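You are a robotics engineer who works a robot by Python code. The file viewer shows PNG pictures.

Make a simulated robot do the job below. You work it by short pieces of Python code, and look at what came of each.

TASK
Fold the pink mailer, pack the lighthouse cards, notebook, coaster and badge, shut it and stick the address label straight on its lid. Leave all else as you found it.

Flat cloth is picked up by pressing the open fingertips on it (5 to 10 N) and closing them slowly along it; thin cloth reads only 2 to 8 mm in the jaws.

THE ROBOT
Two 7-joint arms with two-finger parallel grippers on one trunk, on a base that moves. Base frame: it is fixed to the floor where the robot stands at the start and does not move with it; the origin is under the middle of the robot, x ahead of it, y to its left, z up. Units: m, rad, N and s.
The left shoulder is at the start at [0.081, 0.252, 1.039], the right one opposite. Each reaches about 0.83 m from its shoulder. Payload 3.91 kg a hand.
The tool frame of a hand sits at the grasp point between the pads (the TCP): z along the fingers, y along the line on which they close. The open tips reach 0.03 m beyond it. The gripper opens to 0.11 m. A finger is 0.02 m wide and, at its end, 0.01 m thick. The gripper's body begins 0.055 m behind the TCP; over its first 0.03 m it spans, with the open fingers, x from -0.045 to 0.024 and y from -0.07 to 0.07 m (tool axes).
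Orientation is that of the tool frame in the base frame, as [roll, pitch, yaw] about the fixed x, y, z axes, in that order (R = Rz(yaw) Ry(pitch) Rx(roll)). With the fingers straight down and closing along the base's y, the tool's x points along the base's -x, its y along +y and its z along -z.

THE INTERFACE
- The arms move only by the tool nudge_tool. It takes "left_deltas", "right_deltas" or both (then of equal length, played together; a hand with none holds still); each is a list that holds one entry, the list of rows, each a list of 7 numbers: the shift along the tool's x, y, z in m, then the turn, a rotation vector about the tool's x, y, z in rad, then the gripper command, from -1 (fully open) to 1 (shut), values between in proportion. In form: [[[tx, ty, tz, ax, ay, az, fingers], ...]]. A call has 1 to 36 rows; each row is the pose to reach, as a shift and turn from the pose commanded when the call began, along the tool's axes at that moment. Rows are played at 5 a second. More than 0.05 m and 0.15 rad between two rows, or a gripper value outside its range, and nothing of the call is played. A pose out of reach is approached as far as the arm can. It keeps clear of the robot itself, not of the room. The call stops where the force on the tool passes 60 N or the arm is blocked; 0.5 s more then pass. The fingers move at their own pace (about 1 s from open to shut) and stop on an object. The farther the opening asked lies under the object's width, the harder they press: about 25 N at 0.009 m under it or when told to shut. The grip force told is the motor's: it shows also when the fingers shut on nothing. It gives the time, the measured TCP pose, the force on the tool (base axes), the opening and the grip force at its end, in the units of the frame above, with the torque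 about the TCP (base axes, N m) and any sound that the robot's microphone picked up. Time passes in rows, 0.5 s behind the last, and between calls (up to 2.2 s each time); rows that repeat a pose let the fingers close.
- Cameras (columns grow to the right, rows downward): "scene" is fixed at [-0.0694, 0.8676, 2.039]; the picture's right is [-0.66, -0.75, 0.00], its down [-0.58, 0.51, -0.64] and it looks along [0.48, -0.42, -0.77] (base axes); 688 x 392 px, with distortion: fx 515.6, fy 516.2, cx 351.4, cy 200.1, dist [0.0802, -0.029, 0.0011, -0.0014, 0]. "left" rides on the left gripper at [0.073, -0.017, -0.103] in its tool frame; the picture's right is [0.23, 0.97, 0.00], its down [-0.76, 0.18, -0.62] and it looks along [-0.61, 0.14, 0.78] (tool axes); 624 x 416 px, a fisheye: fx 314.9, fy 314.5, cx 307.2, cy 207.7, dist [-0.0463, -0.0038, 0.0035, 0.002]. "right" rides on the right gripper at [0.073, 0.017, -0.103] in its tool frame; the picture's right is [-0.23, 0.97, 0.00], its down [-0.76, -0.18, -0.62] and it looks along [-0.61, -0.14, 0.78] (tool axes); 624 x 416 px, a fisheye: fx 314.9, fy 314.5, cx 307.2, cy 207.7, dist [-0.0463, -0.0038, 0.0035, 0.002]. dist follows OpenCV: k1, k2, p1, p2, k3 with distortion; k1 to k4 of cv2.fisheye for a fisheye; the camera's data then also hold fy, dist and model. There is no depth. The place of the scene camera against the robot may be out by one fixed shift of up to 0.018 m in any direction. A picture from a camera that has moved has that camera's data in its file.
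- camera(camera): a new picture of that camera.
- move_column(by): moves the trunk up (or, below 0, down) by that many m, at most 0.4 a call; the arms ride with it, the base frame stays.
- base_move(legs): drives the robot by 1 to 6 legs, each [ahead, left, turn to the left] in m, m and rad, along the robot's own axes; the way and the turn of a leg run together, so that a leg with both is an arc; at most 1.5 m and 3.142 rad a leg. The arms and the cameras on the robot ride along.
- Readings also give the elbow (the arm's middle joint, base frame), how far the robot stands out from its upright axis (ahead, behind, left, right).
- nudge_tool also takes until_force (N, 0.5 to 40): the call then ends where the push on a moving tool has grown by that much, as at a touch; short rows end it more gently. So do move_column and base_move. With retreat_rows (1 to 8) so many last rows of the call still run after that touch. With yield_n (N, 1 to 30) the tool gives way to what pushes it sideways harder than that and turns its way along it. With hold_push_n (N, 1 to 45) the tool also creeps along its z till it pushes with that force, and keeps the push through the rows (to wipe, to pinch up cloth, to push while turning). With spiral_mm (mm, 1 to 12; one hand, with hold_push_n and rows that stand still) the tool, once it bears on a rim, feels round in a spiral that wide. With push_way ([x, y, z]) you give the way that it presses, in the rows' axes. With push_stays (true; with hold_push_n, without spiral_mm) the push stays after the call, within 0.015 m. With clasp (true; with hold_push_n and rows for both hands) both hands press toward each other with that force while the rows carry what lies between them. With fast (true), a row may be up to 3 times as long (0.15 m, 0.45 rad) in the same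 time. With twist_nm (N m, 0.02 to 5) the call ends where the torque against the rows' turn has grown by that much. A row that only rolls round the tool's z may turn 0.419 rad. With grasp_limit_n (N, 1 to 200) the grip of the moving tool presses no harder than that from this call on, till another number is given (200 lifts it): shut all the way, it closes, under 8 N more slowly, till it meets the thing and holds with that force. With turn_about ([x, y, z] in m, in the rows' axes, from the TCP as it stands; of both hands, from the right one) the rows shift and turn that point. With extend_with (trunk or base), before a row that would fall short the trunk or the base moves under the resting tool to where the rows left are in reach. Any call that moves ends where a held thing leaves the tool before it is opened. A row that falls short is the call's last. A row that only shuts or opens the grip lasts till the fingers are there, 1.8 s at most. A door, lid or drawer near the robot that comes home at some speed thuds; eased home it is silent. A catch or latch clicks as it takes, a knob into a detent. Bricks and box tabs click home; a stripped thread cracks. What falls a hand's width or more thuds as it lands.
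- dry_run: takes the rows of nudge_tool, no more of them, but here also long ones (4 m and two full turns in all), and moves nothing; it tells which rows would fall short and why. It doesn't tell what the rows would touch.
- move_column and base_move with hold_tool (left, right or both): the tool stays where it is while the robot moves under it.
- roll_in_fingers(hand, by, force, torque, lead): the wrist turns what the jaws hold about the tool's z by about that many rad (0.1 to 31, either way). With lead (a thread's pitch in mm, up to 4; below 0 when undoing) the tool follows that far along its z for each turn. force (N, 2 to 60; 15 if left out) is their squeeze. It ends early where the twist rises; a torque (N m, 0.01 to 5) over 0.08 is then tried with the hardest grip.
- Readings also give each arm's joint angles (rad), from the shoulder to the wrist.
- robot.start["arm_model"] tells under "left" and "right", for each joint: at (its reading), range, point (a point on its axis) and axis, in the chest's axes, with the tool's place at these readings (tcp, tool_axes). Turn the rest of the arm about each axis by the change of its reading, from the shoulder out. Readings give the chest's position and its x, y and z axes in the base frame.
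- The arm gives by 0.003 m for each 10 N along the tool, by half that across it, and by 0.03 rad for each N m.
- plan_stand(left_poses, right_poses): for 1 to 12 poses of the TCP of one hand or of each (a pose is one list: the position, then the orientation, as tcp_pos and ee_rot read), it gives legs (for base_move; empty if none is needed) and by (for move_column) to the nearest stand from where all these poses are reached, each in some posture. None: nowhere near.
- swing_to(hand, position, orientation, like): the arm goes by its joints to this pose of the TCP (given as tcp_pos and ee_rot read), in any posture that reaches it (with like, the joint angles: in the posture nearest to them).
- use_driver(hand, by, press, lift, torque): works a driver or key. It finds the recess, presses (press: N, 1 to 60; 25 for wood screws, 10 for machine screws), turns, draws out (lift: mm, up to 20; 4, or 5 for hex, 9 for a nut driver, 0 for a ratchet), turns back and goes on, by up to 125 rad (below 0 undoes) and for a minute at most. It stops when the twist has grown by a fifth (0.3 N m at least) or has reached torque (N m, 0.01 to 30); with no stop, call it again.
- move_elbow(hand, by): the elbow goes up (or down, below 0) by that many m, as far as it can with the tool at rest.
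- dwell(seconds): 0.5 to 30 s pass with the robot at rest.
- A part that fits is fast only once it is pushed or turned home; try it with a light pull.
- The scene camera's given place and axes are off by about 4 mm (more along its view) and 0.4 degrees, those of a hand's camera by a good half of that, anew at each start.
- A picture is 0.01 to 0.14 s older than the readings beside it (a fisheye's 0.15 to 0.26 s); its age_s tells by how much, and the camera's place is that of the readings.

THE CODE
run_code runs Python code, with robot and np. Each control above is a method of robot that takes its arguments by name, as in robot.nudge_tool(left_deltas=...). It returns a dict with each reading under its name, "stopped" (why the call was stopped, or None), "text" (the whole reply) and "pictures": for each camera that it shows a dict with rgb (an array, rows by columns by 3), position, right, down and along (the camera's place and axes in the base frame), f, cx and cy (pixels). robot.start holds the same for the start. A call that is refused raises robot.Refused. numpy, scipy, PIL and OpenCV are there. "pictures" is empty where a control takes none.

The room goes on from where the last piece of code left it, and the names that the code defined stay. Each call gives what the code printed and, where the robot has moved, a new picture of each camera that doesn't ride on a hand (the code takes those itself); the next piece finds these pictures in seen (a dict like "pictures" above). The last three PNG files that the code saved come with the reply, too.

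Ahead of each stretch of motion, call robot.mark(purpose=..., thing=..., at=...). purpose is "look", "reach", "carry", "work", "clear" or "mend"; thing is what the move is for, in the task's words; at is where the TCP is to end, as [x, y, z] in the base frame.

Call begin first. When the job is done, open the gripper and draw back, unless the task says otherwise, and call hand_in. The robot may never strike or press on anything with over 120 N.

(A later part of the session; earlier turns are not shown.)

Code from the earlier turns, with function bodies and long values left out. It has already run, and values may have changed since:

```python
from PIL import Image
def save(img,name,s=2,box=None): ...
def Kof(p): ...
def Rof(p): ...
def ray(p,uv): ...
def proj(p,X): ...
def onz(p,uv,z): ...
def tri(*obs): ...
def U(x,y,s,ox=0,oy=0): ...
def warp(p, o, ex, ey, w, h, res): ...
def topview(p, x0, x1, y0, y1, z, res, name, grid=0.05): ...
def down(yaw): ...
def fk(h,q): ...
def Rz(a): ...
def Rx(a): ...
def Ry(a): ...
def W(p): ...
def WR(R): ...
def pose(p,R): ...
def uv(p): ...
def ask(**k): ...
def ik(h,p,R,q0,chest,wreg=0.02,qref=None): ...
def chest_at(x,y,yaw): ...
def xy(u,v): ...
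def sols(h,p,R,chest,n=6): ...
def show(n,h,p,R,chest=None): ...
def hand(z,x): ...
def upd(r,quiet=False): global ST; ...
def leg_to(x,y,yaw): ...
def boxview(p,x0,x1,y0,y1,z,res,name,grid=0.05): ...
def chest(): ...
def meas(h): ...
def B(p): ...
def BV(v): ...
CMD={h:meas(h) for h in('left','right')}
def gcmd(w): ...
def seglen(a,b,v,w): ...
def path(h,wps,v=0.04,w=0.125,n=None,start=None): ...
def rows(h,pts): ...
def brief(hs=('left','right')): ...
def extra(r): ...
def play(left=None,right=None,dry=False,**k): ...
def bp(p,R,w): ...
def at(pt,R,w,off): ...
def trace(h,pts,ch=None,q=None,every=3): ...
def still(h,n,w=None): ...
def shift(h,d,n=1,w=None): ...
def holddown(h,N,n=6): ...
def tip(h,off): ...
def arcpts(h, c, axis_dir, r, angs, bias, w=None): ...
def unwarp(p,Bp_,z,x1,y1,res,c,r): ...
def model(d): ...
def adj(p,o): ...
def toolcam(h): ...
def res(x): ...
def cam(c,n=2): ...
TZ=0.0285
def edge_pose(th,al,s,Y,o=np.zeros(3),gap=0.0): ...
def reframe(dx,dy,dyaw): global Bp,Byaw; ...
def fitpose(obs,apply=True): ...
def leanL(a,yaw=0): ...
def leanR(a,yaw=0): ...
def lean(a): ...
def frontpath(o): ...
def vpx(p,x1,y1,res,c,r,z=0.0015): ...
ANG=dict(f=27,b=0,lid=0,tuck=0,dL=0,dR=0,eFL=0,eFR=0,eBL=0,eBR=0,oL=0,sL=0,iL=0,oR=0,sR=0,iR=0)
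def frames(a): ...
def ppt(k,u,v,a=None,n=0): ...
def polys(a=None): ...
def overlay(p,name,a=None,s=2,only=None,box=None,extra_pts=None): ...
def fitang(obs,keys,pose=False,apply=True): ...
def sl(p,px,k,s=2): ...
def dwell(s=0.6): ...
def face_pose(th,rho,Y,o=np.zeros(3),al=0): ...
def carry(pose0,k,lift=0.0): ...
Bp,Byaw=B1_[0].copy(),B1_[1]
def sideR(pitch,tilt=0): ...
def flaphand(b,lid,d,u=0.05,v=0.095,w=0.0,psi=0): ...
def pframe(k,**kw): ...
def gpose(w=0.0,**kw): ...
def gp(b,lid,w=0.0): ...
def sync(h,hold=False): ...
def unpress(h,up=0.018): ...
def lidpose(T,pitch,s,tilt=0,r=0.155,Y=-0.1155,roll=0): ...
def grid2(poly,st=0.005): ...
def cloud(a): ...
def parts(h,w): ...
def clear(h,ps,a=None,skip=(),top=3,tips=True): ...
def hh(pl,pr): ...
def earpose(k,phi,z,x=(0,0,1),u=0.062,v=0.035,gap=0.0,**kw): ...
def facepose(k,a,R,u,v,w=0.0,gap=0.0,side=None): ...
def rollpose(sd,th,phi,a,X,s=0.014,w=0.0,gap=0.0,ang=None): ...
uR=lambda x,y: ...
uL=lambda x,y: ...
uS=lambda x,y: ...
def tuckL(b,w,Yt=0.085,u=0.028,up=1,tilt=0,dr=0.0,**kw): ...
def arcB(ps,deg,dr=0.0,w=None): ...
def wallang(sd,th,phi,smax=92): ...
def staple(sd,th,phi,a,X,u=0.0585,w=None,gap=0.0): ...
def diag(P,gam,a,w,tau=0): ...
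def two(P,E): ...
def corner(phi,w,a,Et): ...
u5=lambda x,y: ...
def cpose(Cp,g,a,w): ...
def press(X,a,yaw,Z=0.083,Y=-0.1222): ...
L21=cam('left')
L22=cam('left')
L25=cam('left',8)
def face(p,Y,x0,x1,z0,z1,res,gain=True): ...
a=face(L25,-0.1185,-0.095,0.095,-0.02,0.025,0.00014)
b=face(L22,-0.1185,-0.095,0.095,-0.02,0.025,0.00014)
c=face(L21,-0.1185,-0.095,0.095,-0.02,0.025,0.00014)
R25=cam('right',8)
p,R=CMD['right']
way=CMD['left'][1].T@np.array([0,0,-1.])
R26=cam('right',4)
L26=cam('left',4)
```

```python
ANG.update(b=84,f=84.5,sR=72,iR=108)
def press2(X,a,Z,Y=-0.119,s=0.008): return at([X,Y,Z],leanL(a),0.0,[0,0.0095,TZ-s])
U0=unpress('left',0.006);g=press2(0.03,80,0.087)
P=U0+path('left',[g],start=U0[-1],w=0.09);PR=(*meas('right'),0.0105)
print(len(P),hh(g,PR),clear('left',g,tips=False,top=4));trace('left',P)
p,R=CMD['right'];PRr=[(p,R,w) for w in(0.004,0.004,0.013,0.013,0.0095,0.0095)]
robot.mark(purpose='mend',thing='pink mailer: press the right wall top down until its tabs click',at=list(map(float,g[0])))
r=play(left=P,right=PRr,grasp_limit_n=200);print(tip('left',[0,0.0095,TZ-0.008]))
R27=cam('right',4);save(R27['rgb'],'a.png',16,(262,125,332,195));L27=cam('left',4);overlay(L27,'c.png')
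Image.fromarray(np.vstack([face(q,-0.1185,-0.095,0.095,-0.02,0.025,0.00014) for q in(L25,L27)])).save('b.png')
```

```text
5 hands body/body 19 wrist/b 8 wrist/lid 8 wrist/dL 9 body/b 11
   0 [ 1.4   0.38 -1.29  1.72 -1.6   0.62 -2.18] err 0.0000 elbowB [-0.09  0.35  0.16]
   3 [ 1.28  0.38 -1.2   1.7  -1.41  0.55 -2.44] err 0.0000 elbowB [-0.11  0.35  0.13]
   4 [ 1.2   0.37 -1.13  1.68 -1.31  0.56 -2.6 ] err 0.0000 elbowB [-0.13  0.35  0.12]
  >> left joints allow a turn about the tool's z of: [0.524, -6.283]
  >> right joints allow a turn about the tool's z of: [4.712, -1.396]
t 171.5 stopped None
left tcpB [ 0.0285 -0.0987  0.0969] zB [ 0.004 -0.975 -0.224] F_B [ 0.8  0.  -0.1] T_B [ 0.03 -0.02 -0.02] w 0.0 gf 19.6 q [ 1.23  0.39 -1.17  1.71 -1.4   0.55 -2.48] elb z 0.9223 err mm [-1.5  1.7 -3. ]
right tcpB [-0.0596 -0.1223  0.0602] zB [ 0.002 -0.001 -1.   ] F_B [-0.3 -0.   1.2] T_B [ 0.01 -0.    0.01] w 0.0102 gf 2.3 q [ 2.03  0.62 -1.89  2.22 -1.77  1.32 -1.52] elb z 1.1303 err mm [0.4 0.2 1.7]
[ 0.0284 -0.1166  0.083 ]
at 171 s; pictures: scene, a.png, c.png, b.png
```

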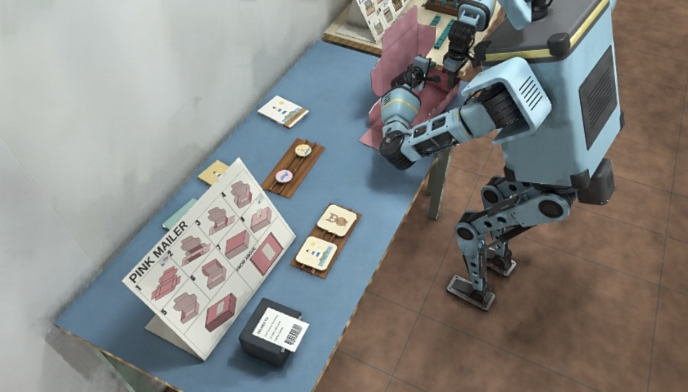

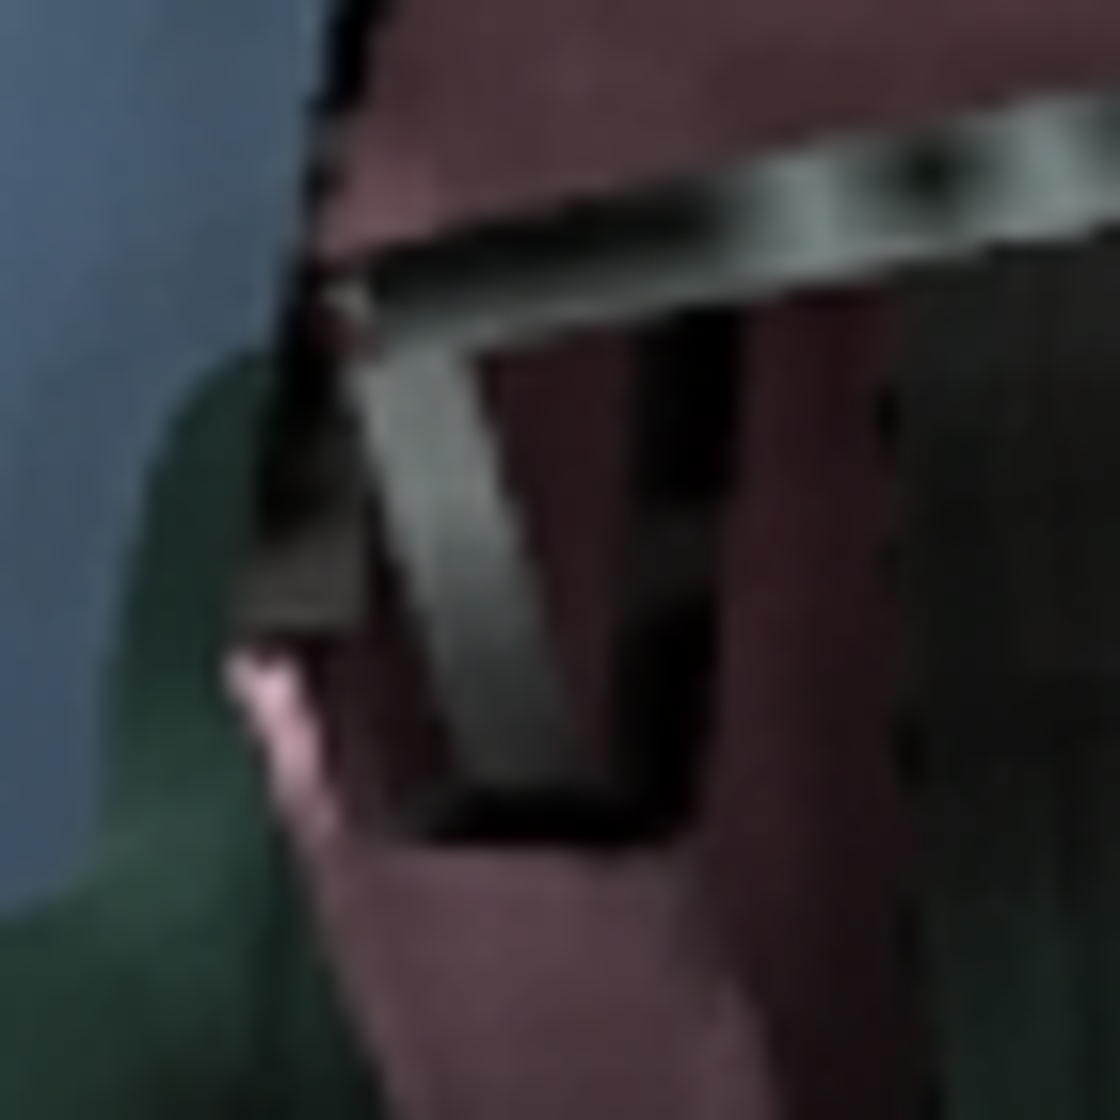

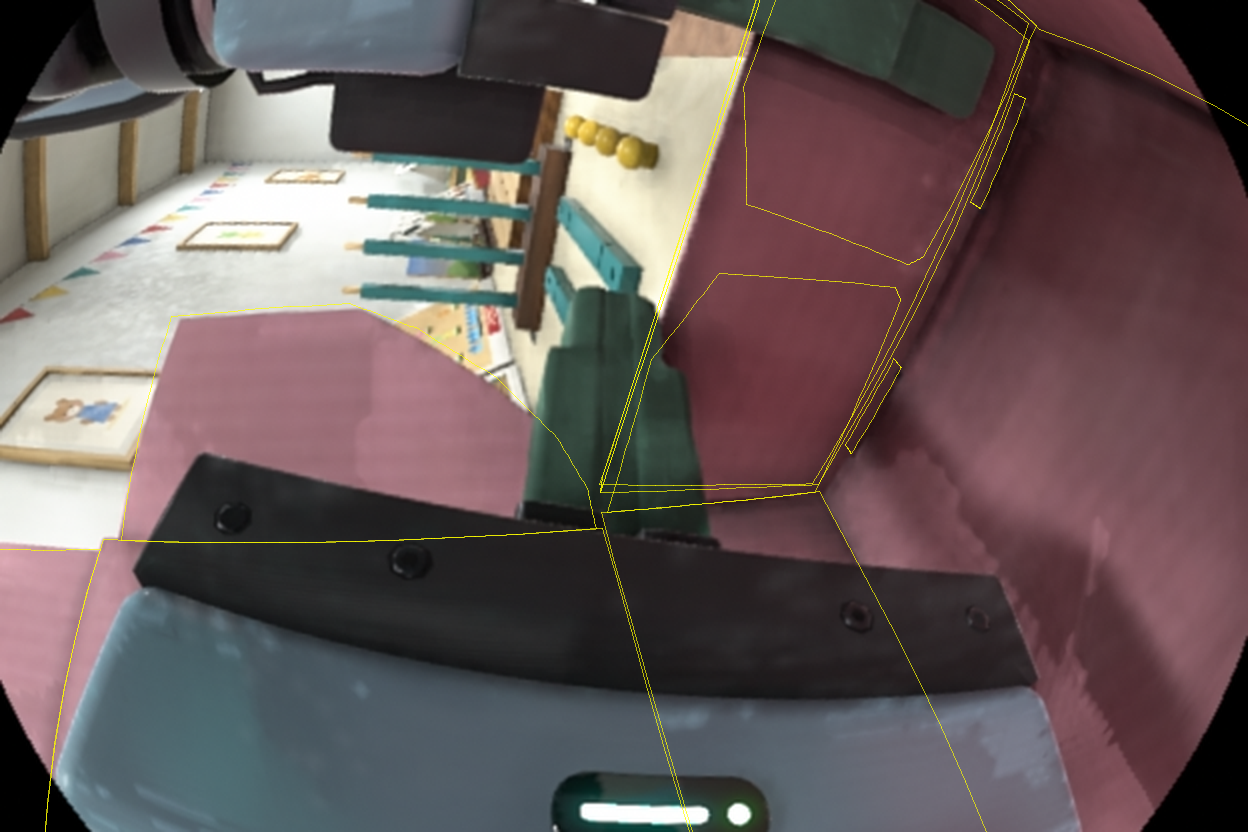

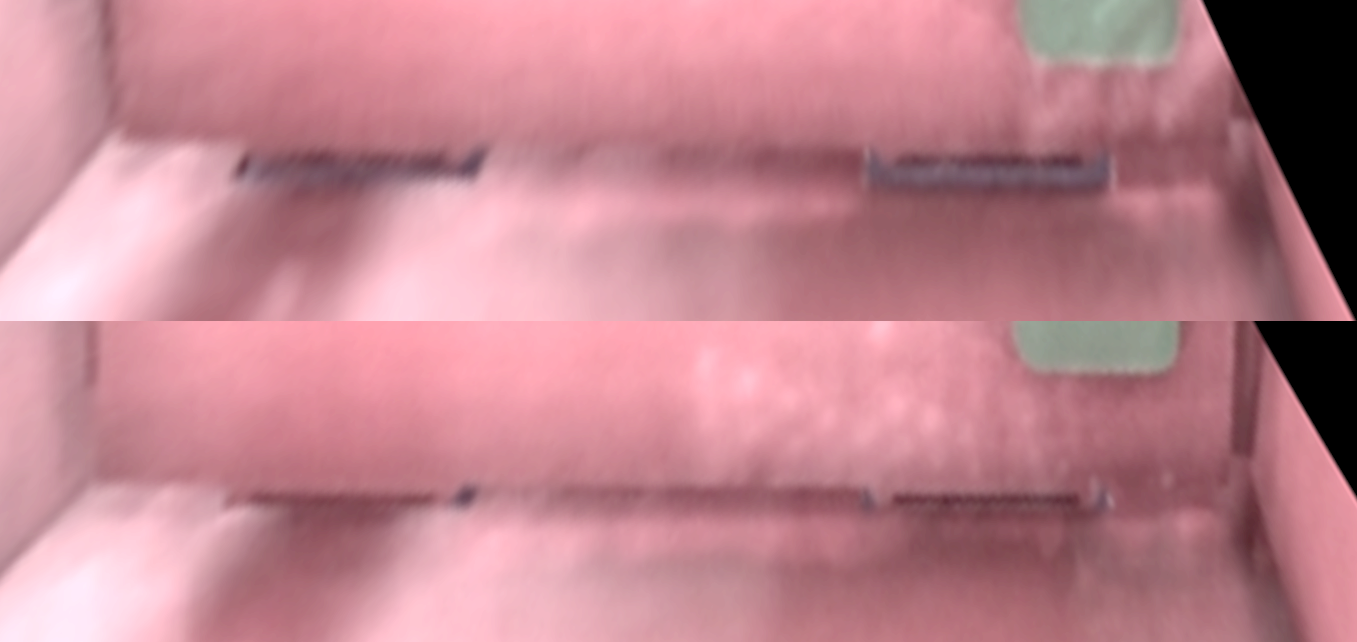

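```python
sync('left');p,R=CMD['left']
P=shift('left',[0,-0.002,0],1);P+=[P[-1]]*7
way=R.T@np.array([0,0,-1.])
robot.mark(purpose='work',thing='pink mailer: press the right wall top down until its tabs click',at=list(map(float,p-[0,0,0.004])))
r=play(left=P,hold_push_n=38,push_way=list(map(float,way)),push_stays=True);brief(['right']);print(tip('left',[0,0.0095,TZ-0.008]))
R28=cam('right',4);save(R28['rgb'],'a.png',16,(262,125,332,195));L28=cam('left',4)
Image.fromarray(np.vstack([face(q,-0.1185,-0.095,0.095,-0.02,0.025,0.00014) for q in(L27,L28)])).save('b.png')
```

```text
>> left_mean force: [-3.54, 6.01, 28.72]
  >> left_still pressing with: 38
  >> right_mean force: [3.64, -3.01, 1.38]
  >> left joints allow a turn about the tool's z of: [0.349, -6.283]
t 173.2 stopped None
left tcpB [ 0.0287 -0.0992  0.0913] zB [ 0.007 -0.983 -0.181] F_B [-1.9  7.9 37.7] T_B [-0.75 -0.13 -0.07] w 0.0 gf 19.1 q [ 1.18  0.37 -1.13  1.68 -1.33  0.56 -2.6 ] elb z 0.9096 err mm [-0.3  3.3  6.1]
right tcpB [-0.0598 -0.1229  0.0599] zB [ 0.004 -0.001 -1.   ] F_B [ 2.9 -4.3  1.4] T_B [0.13 0.04 0.04] w 0.0108 gf 3.7 q [ 2.03  0.62 -1.89  2.22 -1.77  1.32 -1.53] elb z 1.1355 err mm [ 0.2 -0.5  1.4]
[ 0.0288 -0.1176  0.0782]
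at 173 s; pictures: scene, a.png, b.png
```

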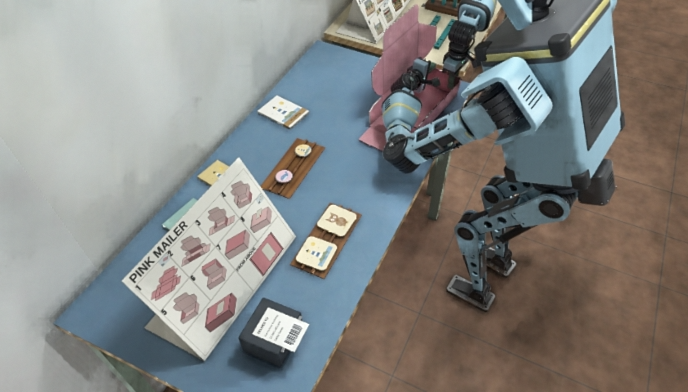

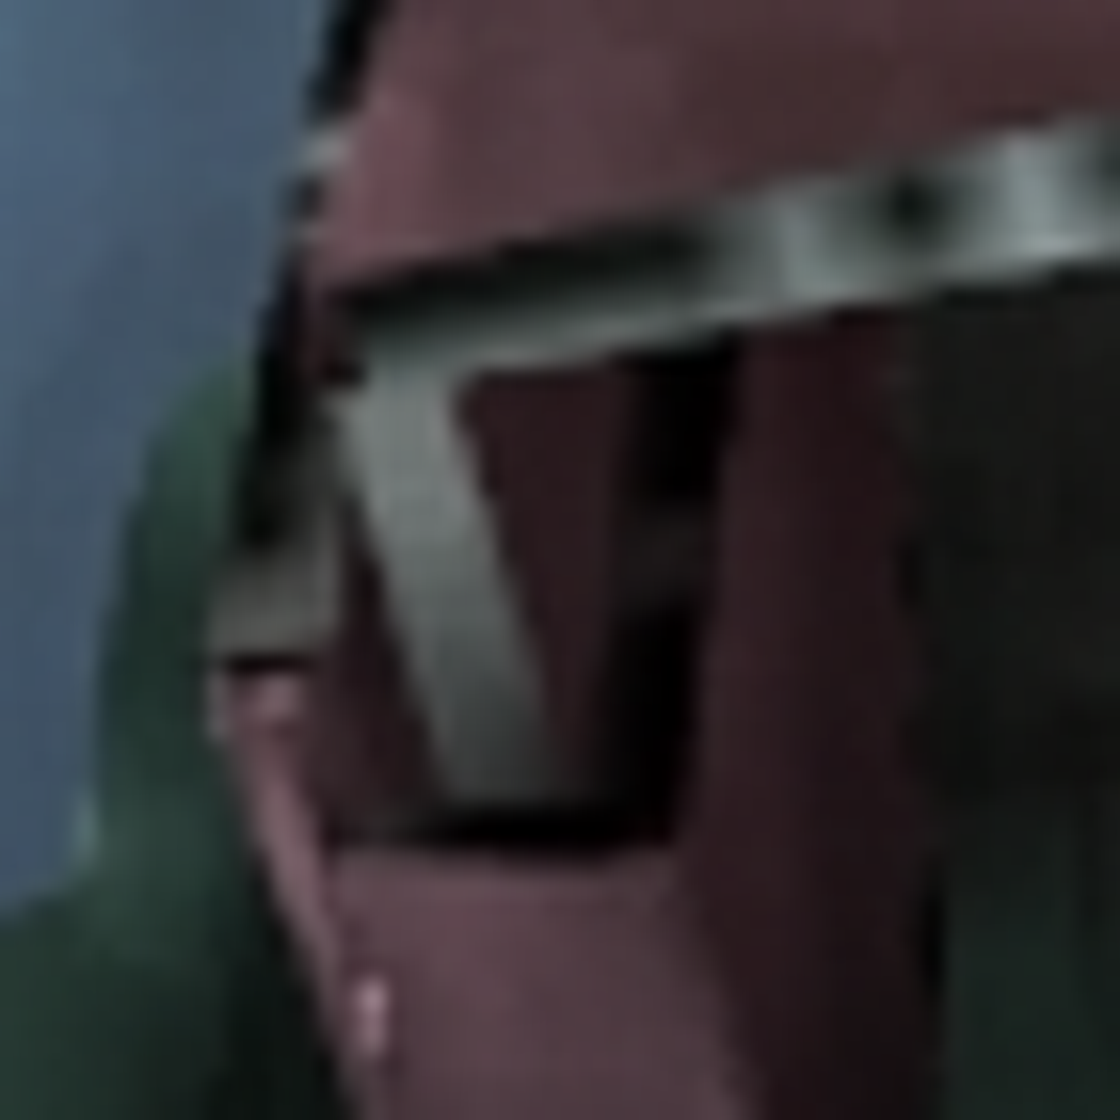

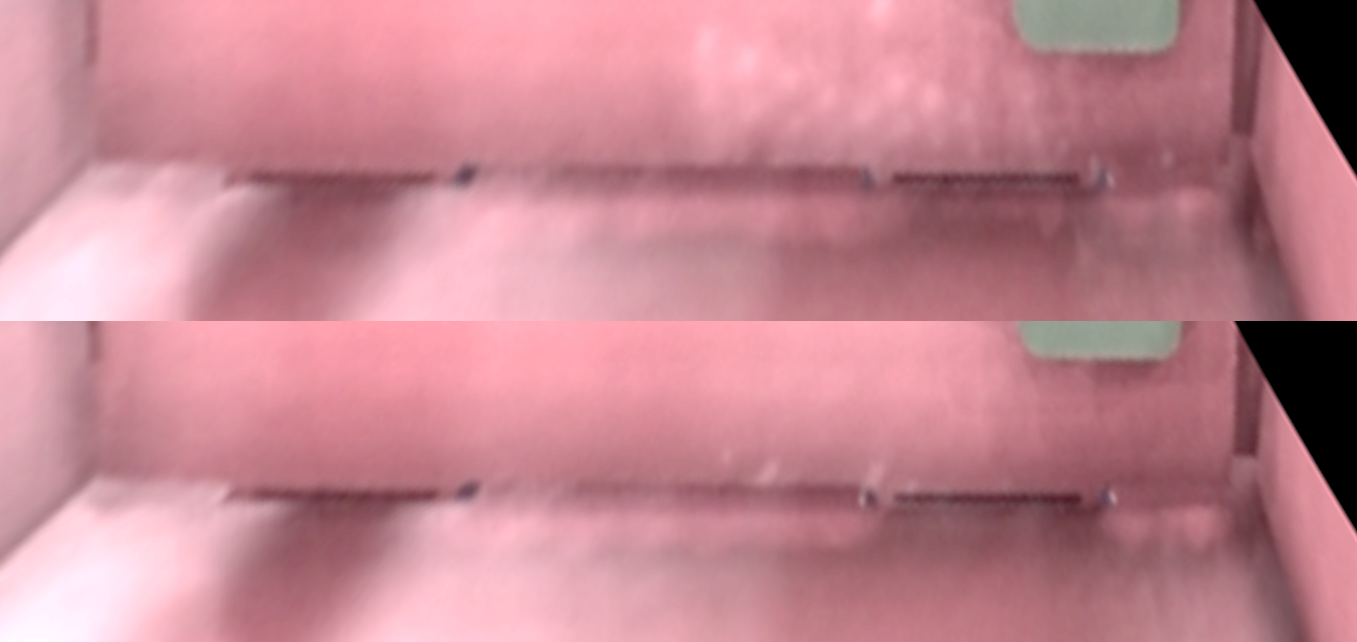

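```python
p,R=CMD['right']
robot.mark(purpose='work',thing='pink mailer: press the right inner wall out until its tabs click',at=list(map(float,p)))
r=play(right=[(p,R,0.0062)]*3);brief(['left']);print(tip('left',[0,0.0095,TZ-0.008]))
R29=cam('right',4);save(R29['rgb'],'a.png',16,(262,125,332,195));L29=cam('left',4)
Image.fromarray(np.vstack([face(q,-0.1185,-0.095,0.095,-0.02,0.025,0.00014) for q in(L28,L29)])).save('b.png')
```

```text
>> left_mean force: [-4.62, 7.37, 36.9]
  >> left_still pressing with: 38
  >> right_mean force: [3.05, -3.52, 0.13]
  >> right joints allow a turn about the tool's z of: [4.712, -1.396]
t 174.2 stopped None
right tcpB [-0.0599 -0.1228  0.06  ] zB [ 0.006  0.005 -1.   ] F_B [ 1.9 -4.  -0.8] T_B [ 0.24  0.02 -0.03] w 0.0098 gf 11.1 q [ 2.02  0.62 -1.89  2.22 -1.78  1.31 -1.53] elb z 1.1331 err mm [ 0.1 -0.4  1.5]
left tcpB [ 0.0286 -0.0989  0.0914] zB [ 0.007 -0.983 -0.181] F_B [-3.2  8.2 37.3] T_B [-0.73 -0.19 -0.08] w 0.0 gf 19.0 q [ 1.18  0.37 -1.13  1.68 -1.33  0.55 -2.6 ] elb z 0.9096 err mm [-0.3  3.6  6.2]
[ 0.0288 -0.1173  0.0783]
at 174 s; pictures: scene, a.png, b.png
```

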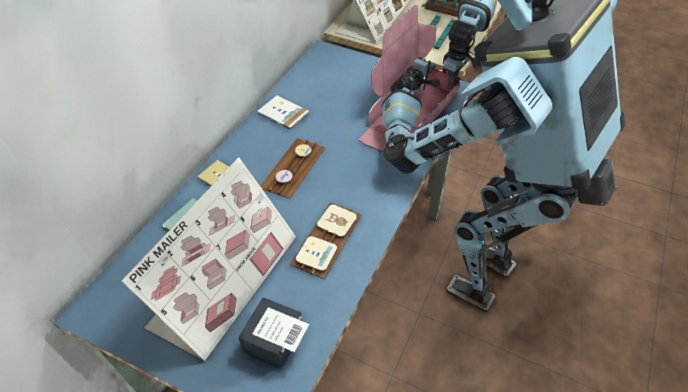

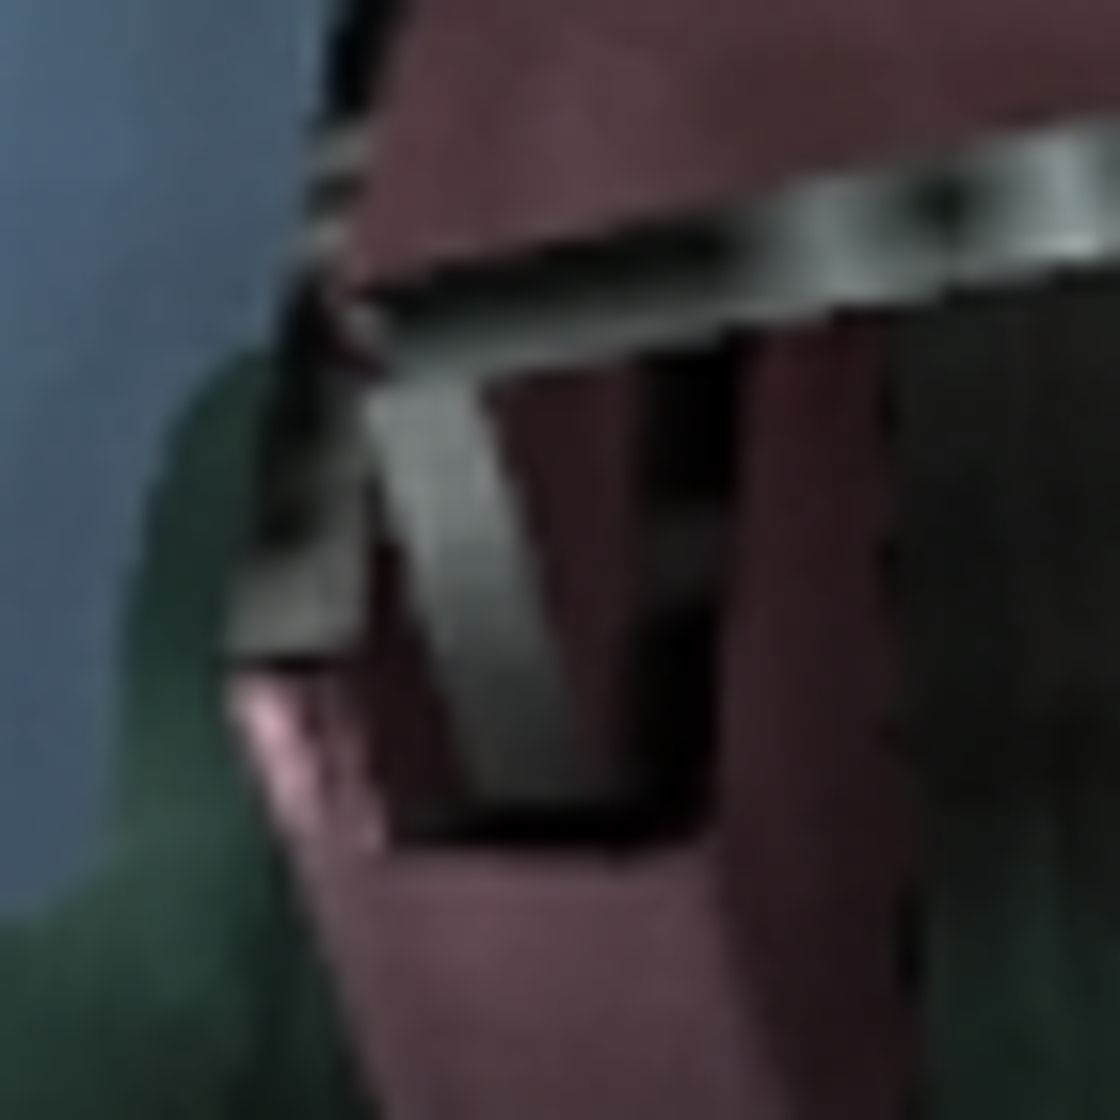

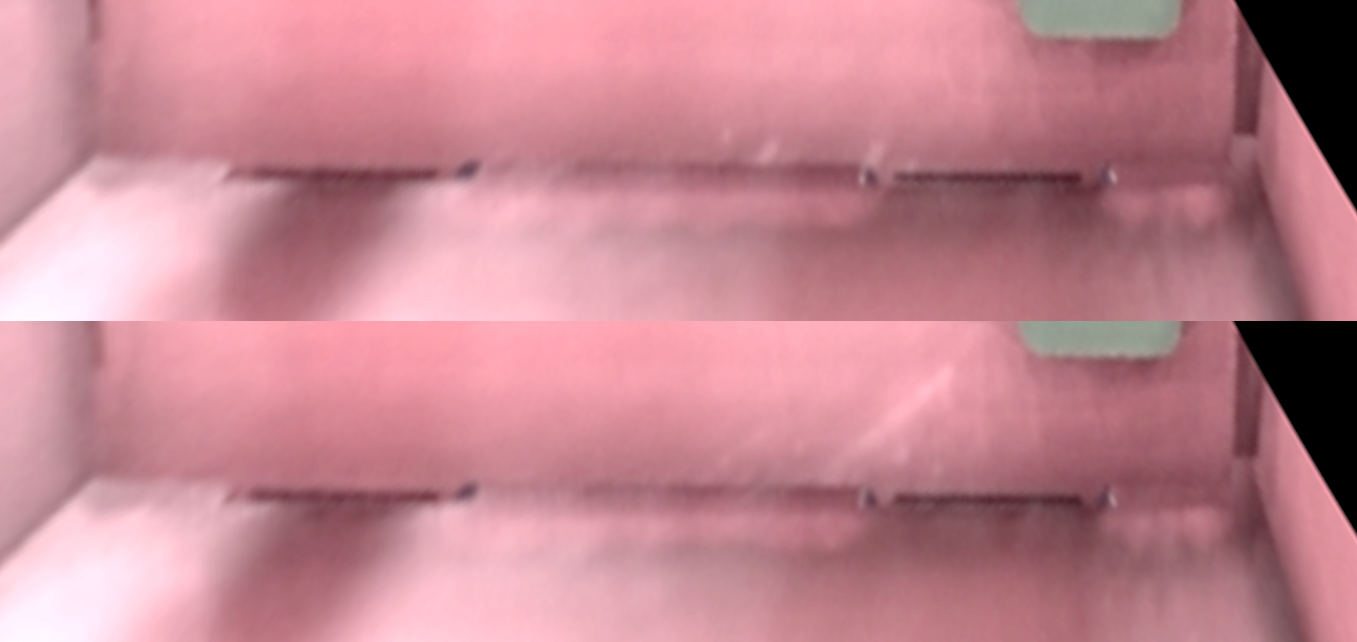

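```python
p,R=CMD['right']
robot.mark(purpose='work',thing='pink mailer: press the right inner wall out until its tabs click',at=list(map(float,p)))
r=play(right=[(p,R,0.0)]*2);brief(['left']);print(tip('left',[0,0.0095,TZ-0.008]))
R30=cam('right',4);save(R30['rgb'],'a.png',16,(262,125,332,195));L30=cam('left',4)
Image.fromarray(np.vstack([face(q,-0.1185,-0.095,0.095,-0.02,0.025,0.00014) for q in(L29,L30)])).save('b.png')
```

```text
>> left_mean force: [-4.5, 7.19, 36.41]
  >> left_still pressing with: 38
  >> right_mean force: [3.69, -3.14, 0.74]
  >> right joints allow a turn about the tool's z of: [4.712, -1.396]
t 175.0 stopped None
right tcpB [-0.059  -0.1235  0.0593] zB [ 0.006  0.004 -1.   ] F_B [ 3.  -4.8  0.4] T_B [0.19 0.08 0.16] w 0.0088 gf 23.8 q [ 2.02  0.63 -1.89  2.22 -1.78  1.31 -1.53] elb z 1.1331 err mm [ 1.  -1.1  0.8]
left tcpB [ 0.0286 -0.099   0.0913] zB [ 0.007 -0.983 -0.181] F_B [-2.3  7.6 35.9] T_B [-0.71  0.18 -0.12] w 0.0 gf 19.0 q [ 1.18  0.37 -1.13  1.68 -1.33  0.55 -2.6 ] elb z 0.9096 err mm [-0.3  3.6  6.1]
[ 0.0288 -0.1174  0.0782]
at 175 s; pictures: scene, a.png, b.png
```

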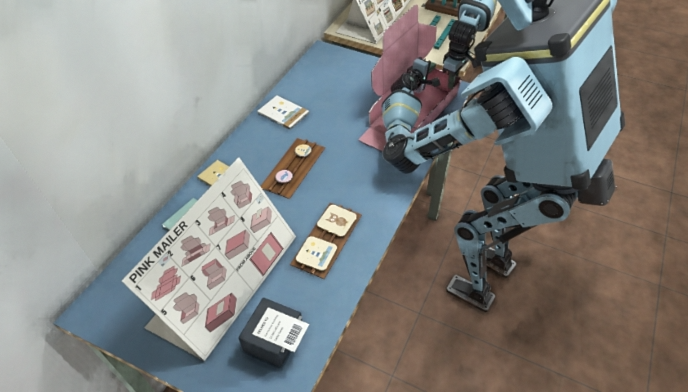

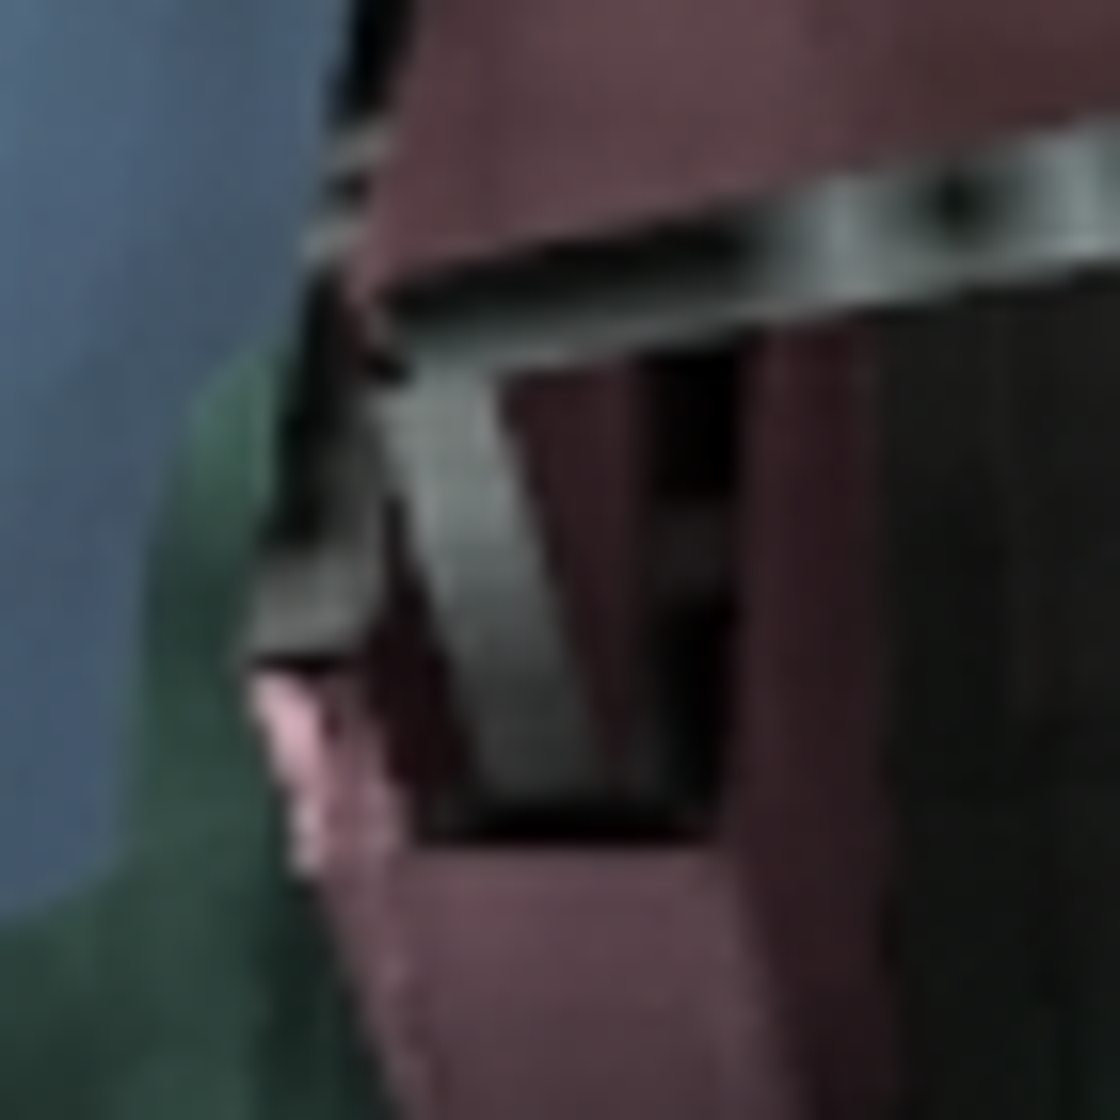

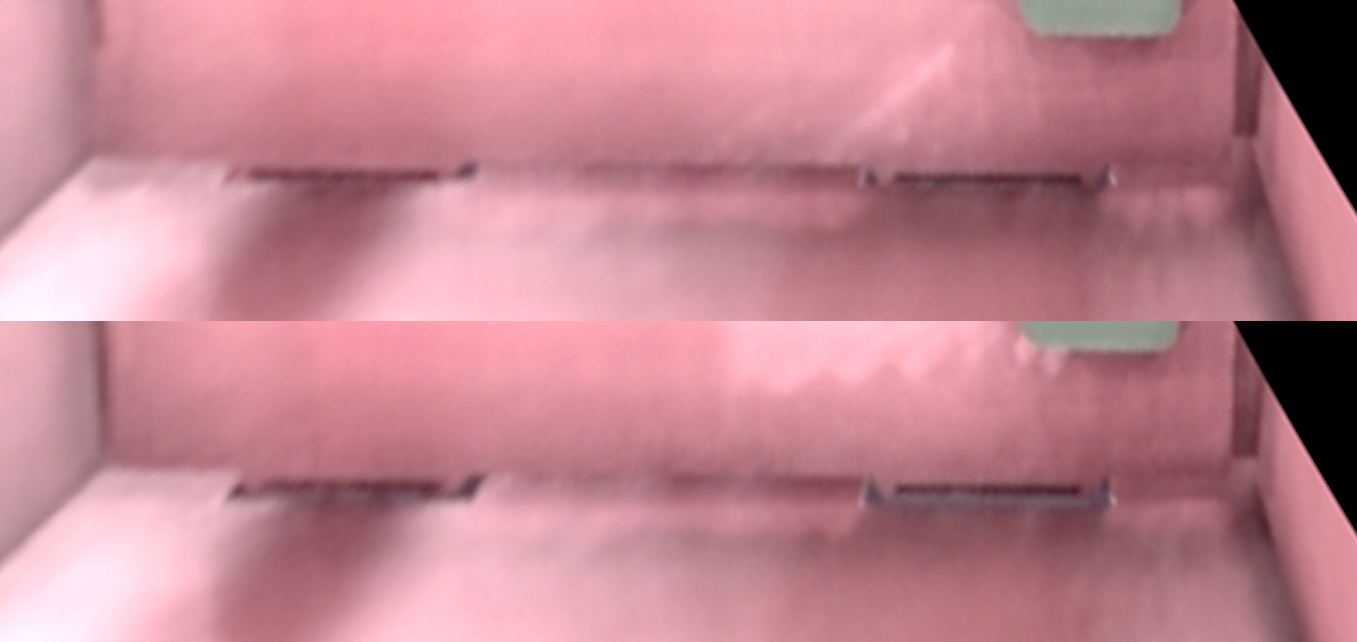

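```python
p,R=CMD['right']
robot.mark(purpose='work',thing='pink mailer: press the right inner wall down until its tabs click',at=list(map(float,p-[0,0,0.002])))
r=play(right=[(p,R,0.0)]*6,hold_push_n=36);brief(['left']);print(tip('left',[0,0.0095,TZ-0.008]))
R31=cam('right',4);save(R31['rgb'],'a.png',16,(262,125,332,195));L31=cam('left',4)
Image.fromarray(np.vstack([face(q,-0.1185,-0.095,0.095,-0.02,0.025,0.00014) for q in(L30,L31)])).save('b.png')
```

```text
>> left_mean force: [-2.07, 7.19, 37.52]
  >> left_still pressing with: 38
  >> right_mean force: [1.82, -7.51, 25.85]
  >> right joints allow a turn about the tool's z of: [4.712, -1.571]
  >> heard: click, click
t 176.4 stopped None
right tcpB [-0.0595 -0.1226  0.0567] zB [ 0.01   0.002 -1.   ] F_B [-0.8 -7.8 32.3] T_B [0.04 0.   0.01] w 0.009 gf 24.4 q [ 2.02  0.62 -1.89  2.22 -1.79  1.31 -1.53] elb z 1.1315 err mm [-0.2 -1.2  9.7]
left tcpB [ 0.0286 -0.0987  0.0918] zB [ 0.01  -0.985 -0.174] F_B [-0.2  7.7 39.3] T_B [-0.84  0.   -0.09] w 0.0 gf 19.1 q [ 1.17  0.37 -1.12  1.67 -1.32  0.56 -2.61] elb z 0.9093 err mm [-0.4  3.8  6.6]
[ 0.0288 -0.1173  0.0789]
at 177 s; pictures: scene, a.png, b.png
```

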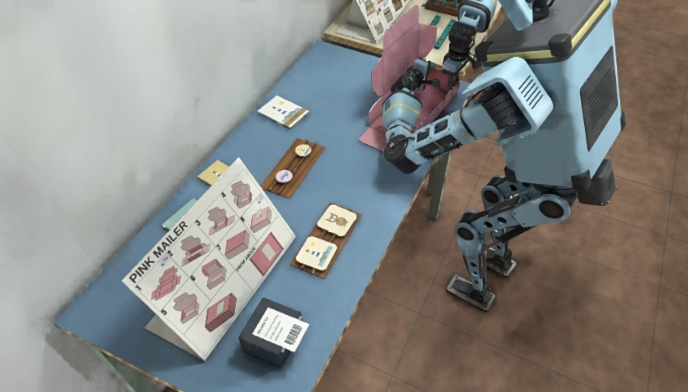

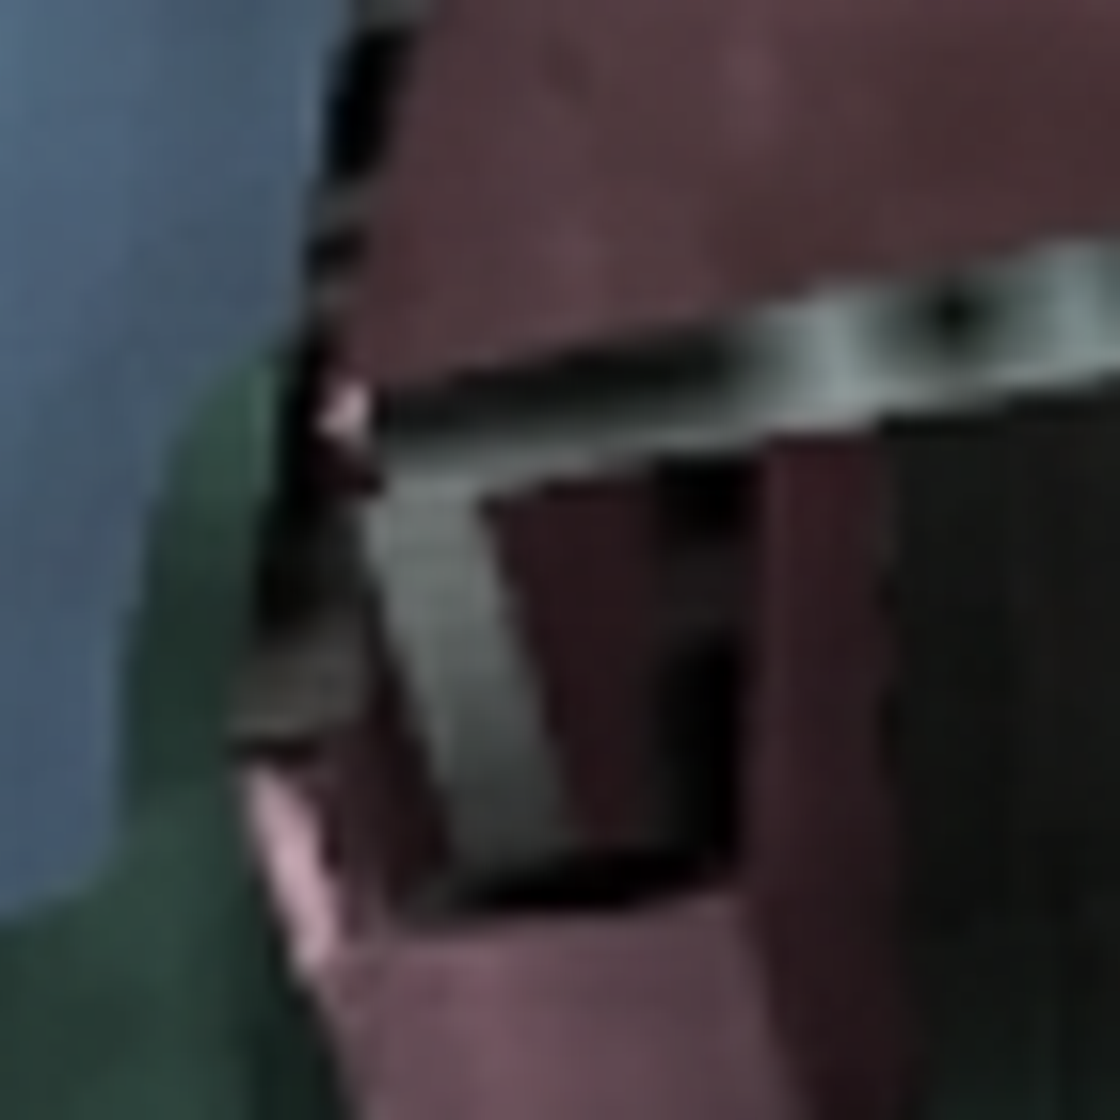

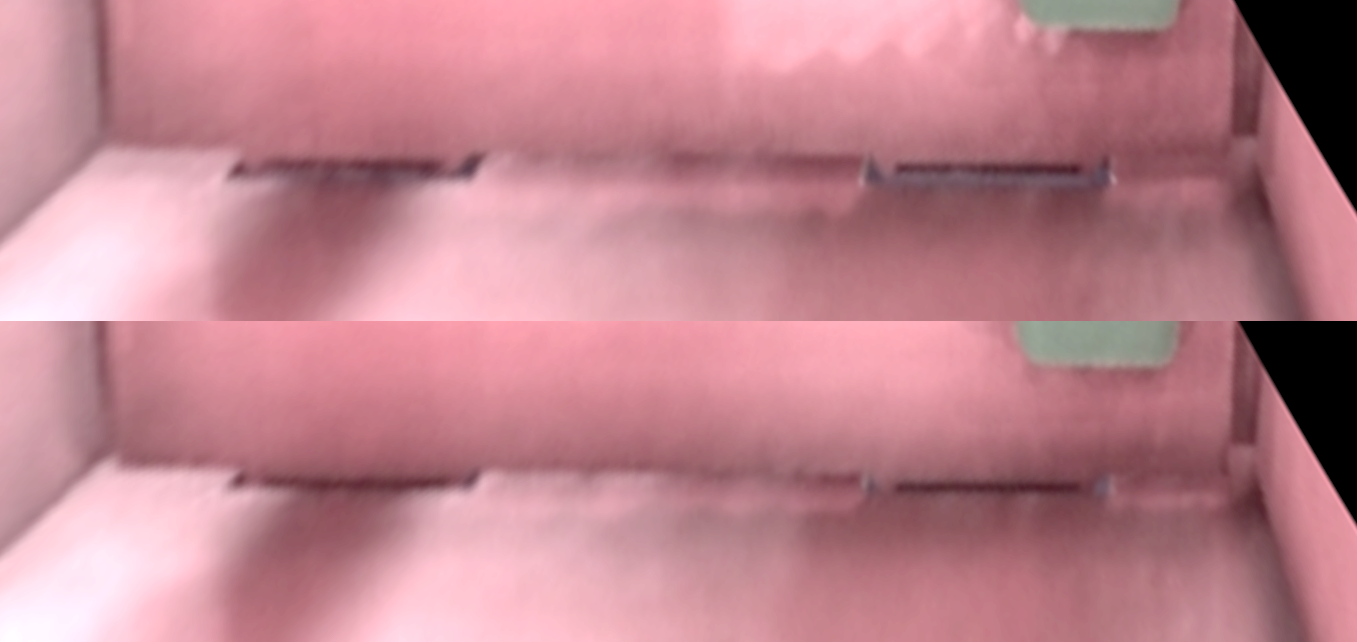

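```python
ANG.update(sR=90,iR=90,oR=90,f=85,b=85,eFR=90,eBR=90)
S31=cam('scene',4)
overlay(R31,'a.png');overlay(L31,'b.png');overlay(S31,'c.png',s=7,box=(335,0,490,170))
print(robot.camera(camera='left')['text'][:900])
```

```text
taken
at 177 s; pictures: a.png, b.png, c.png
```

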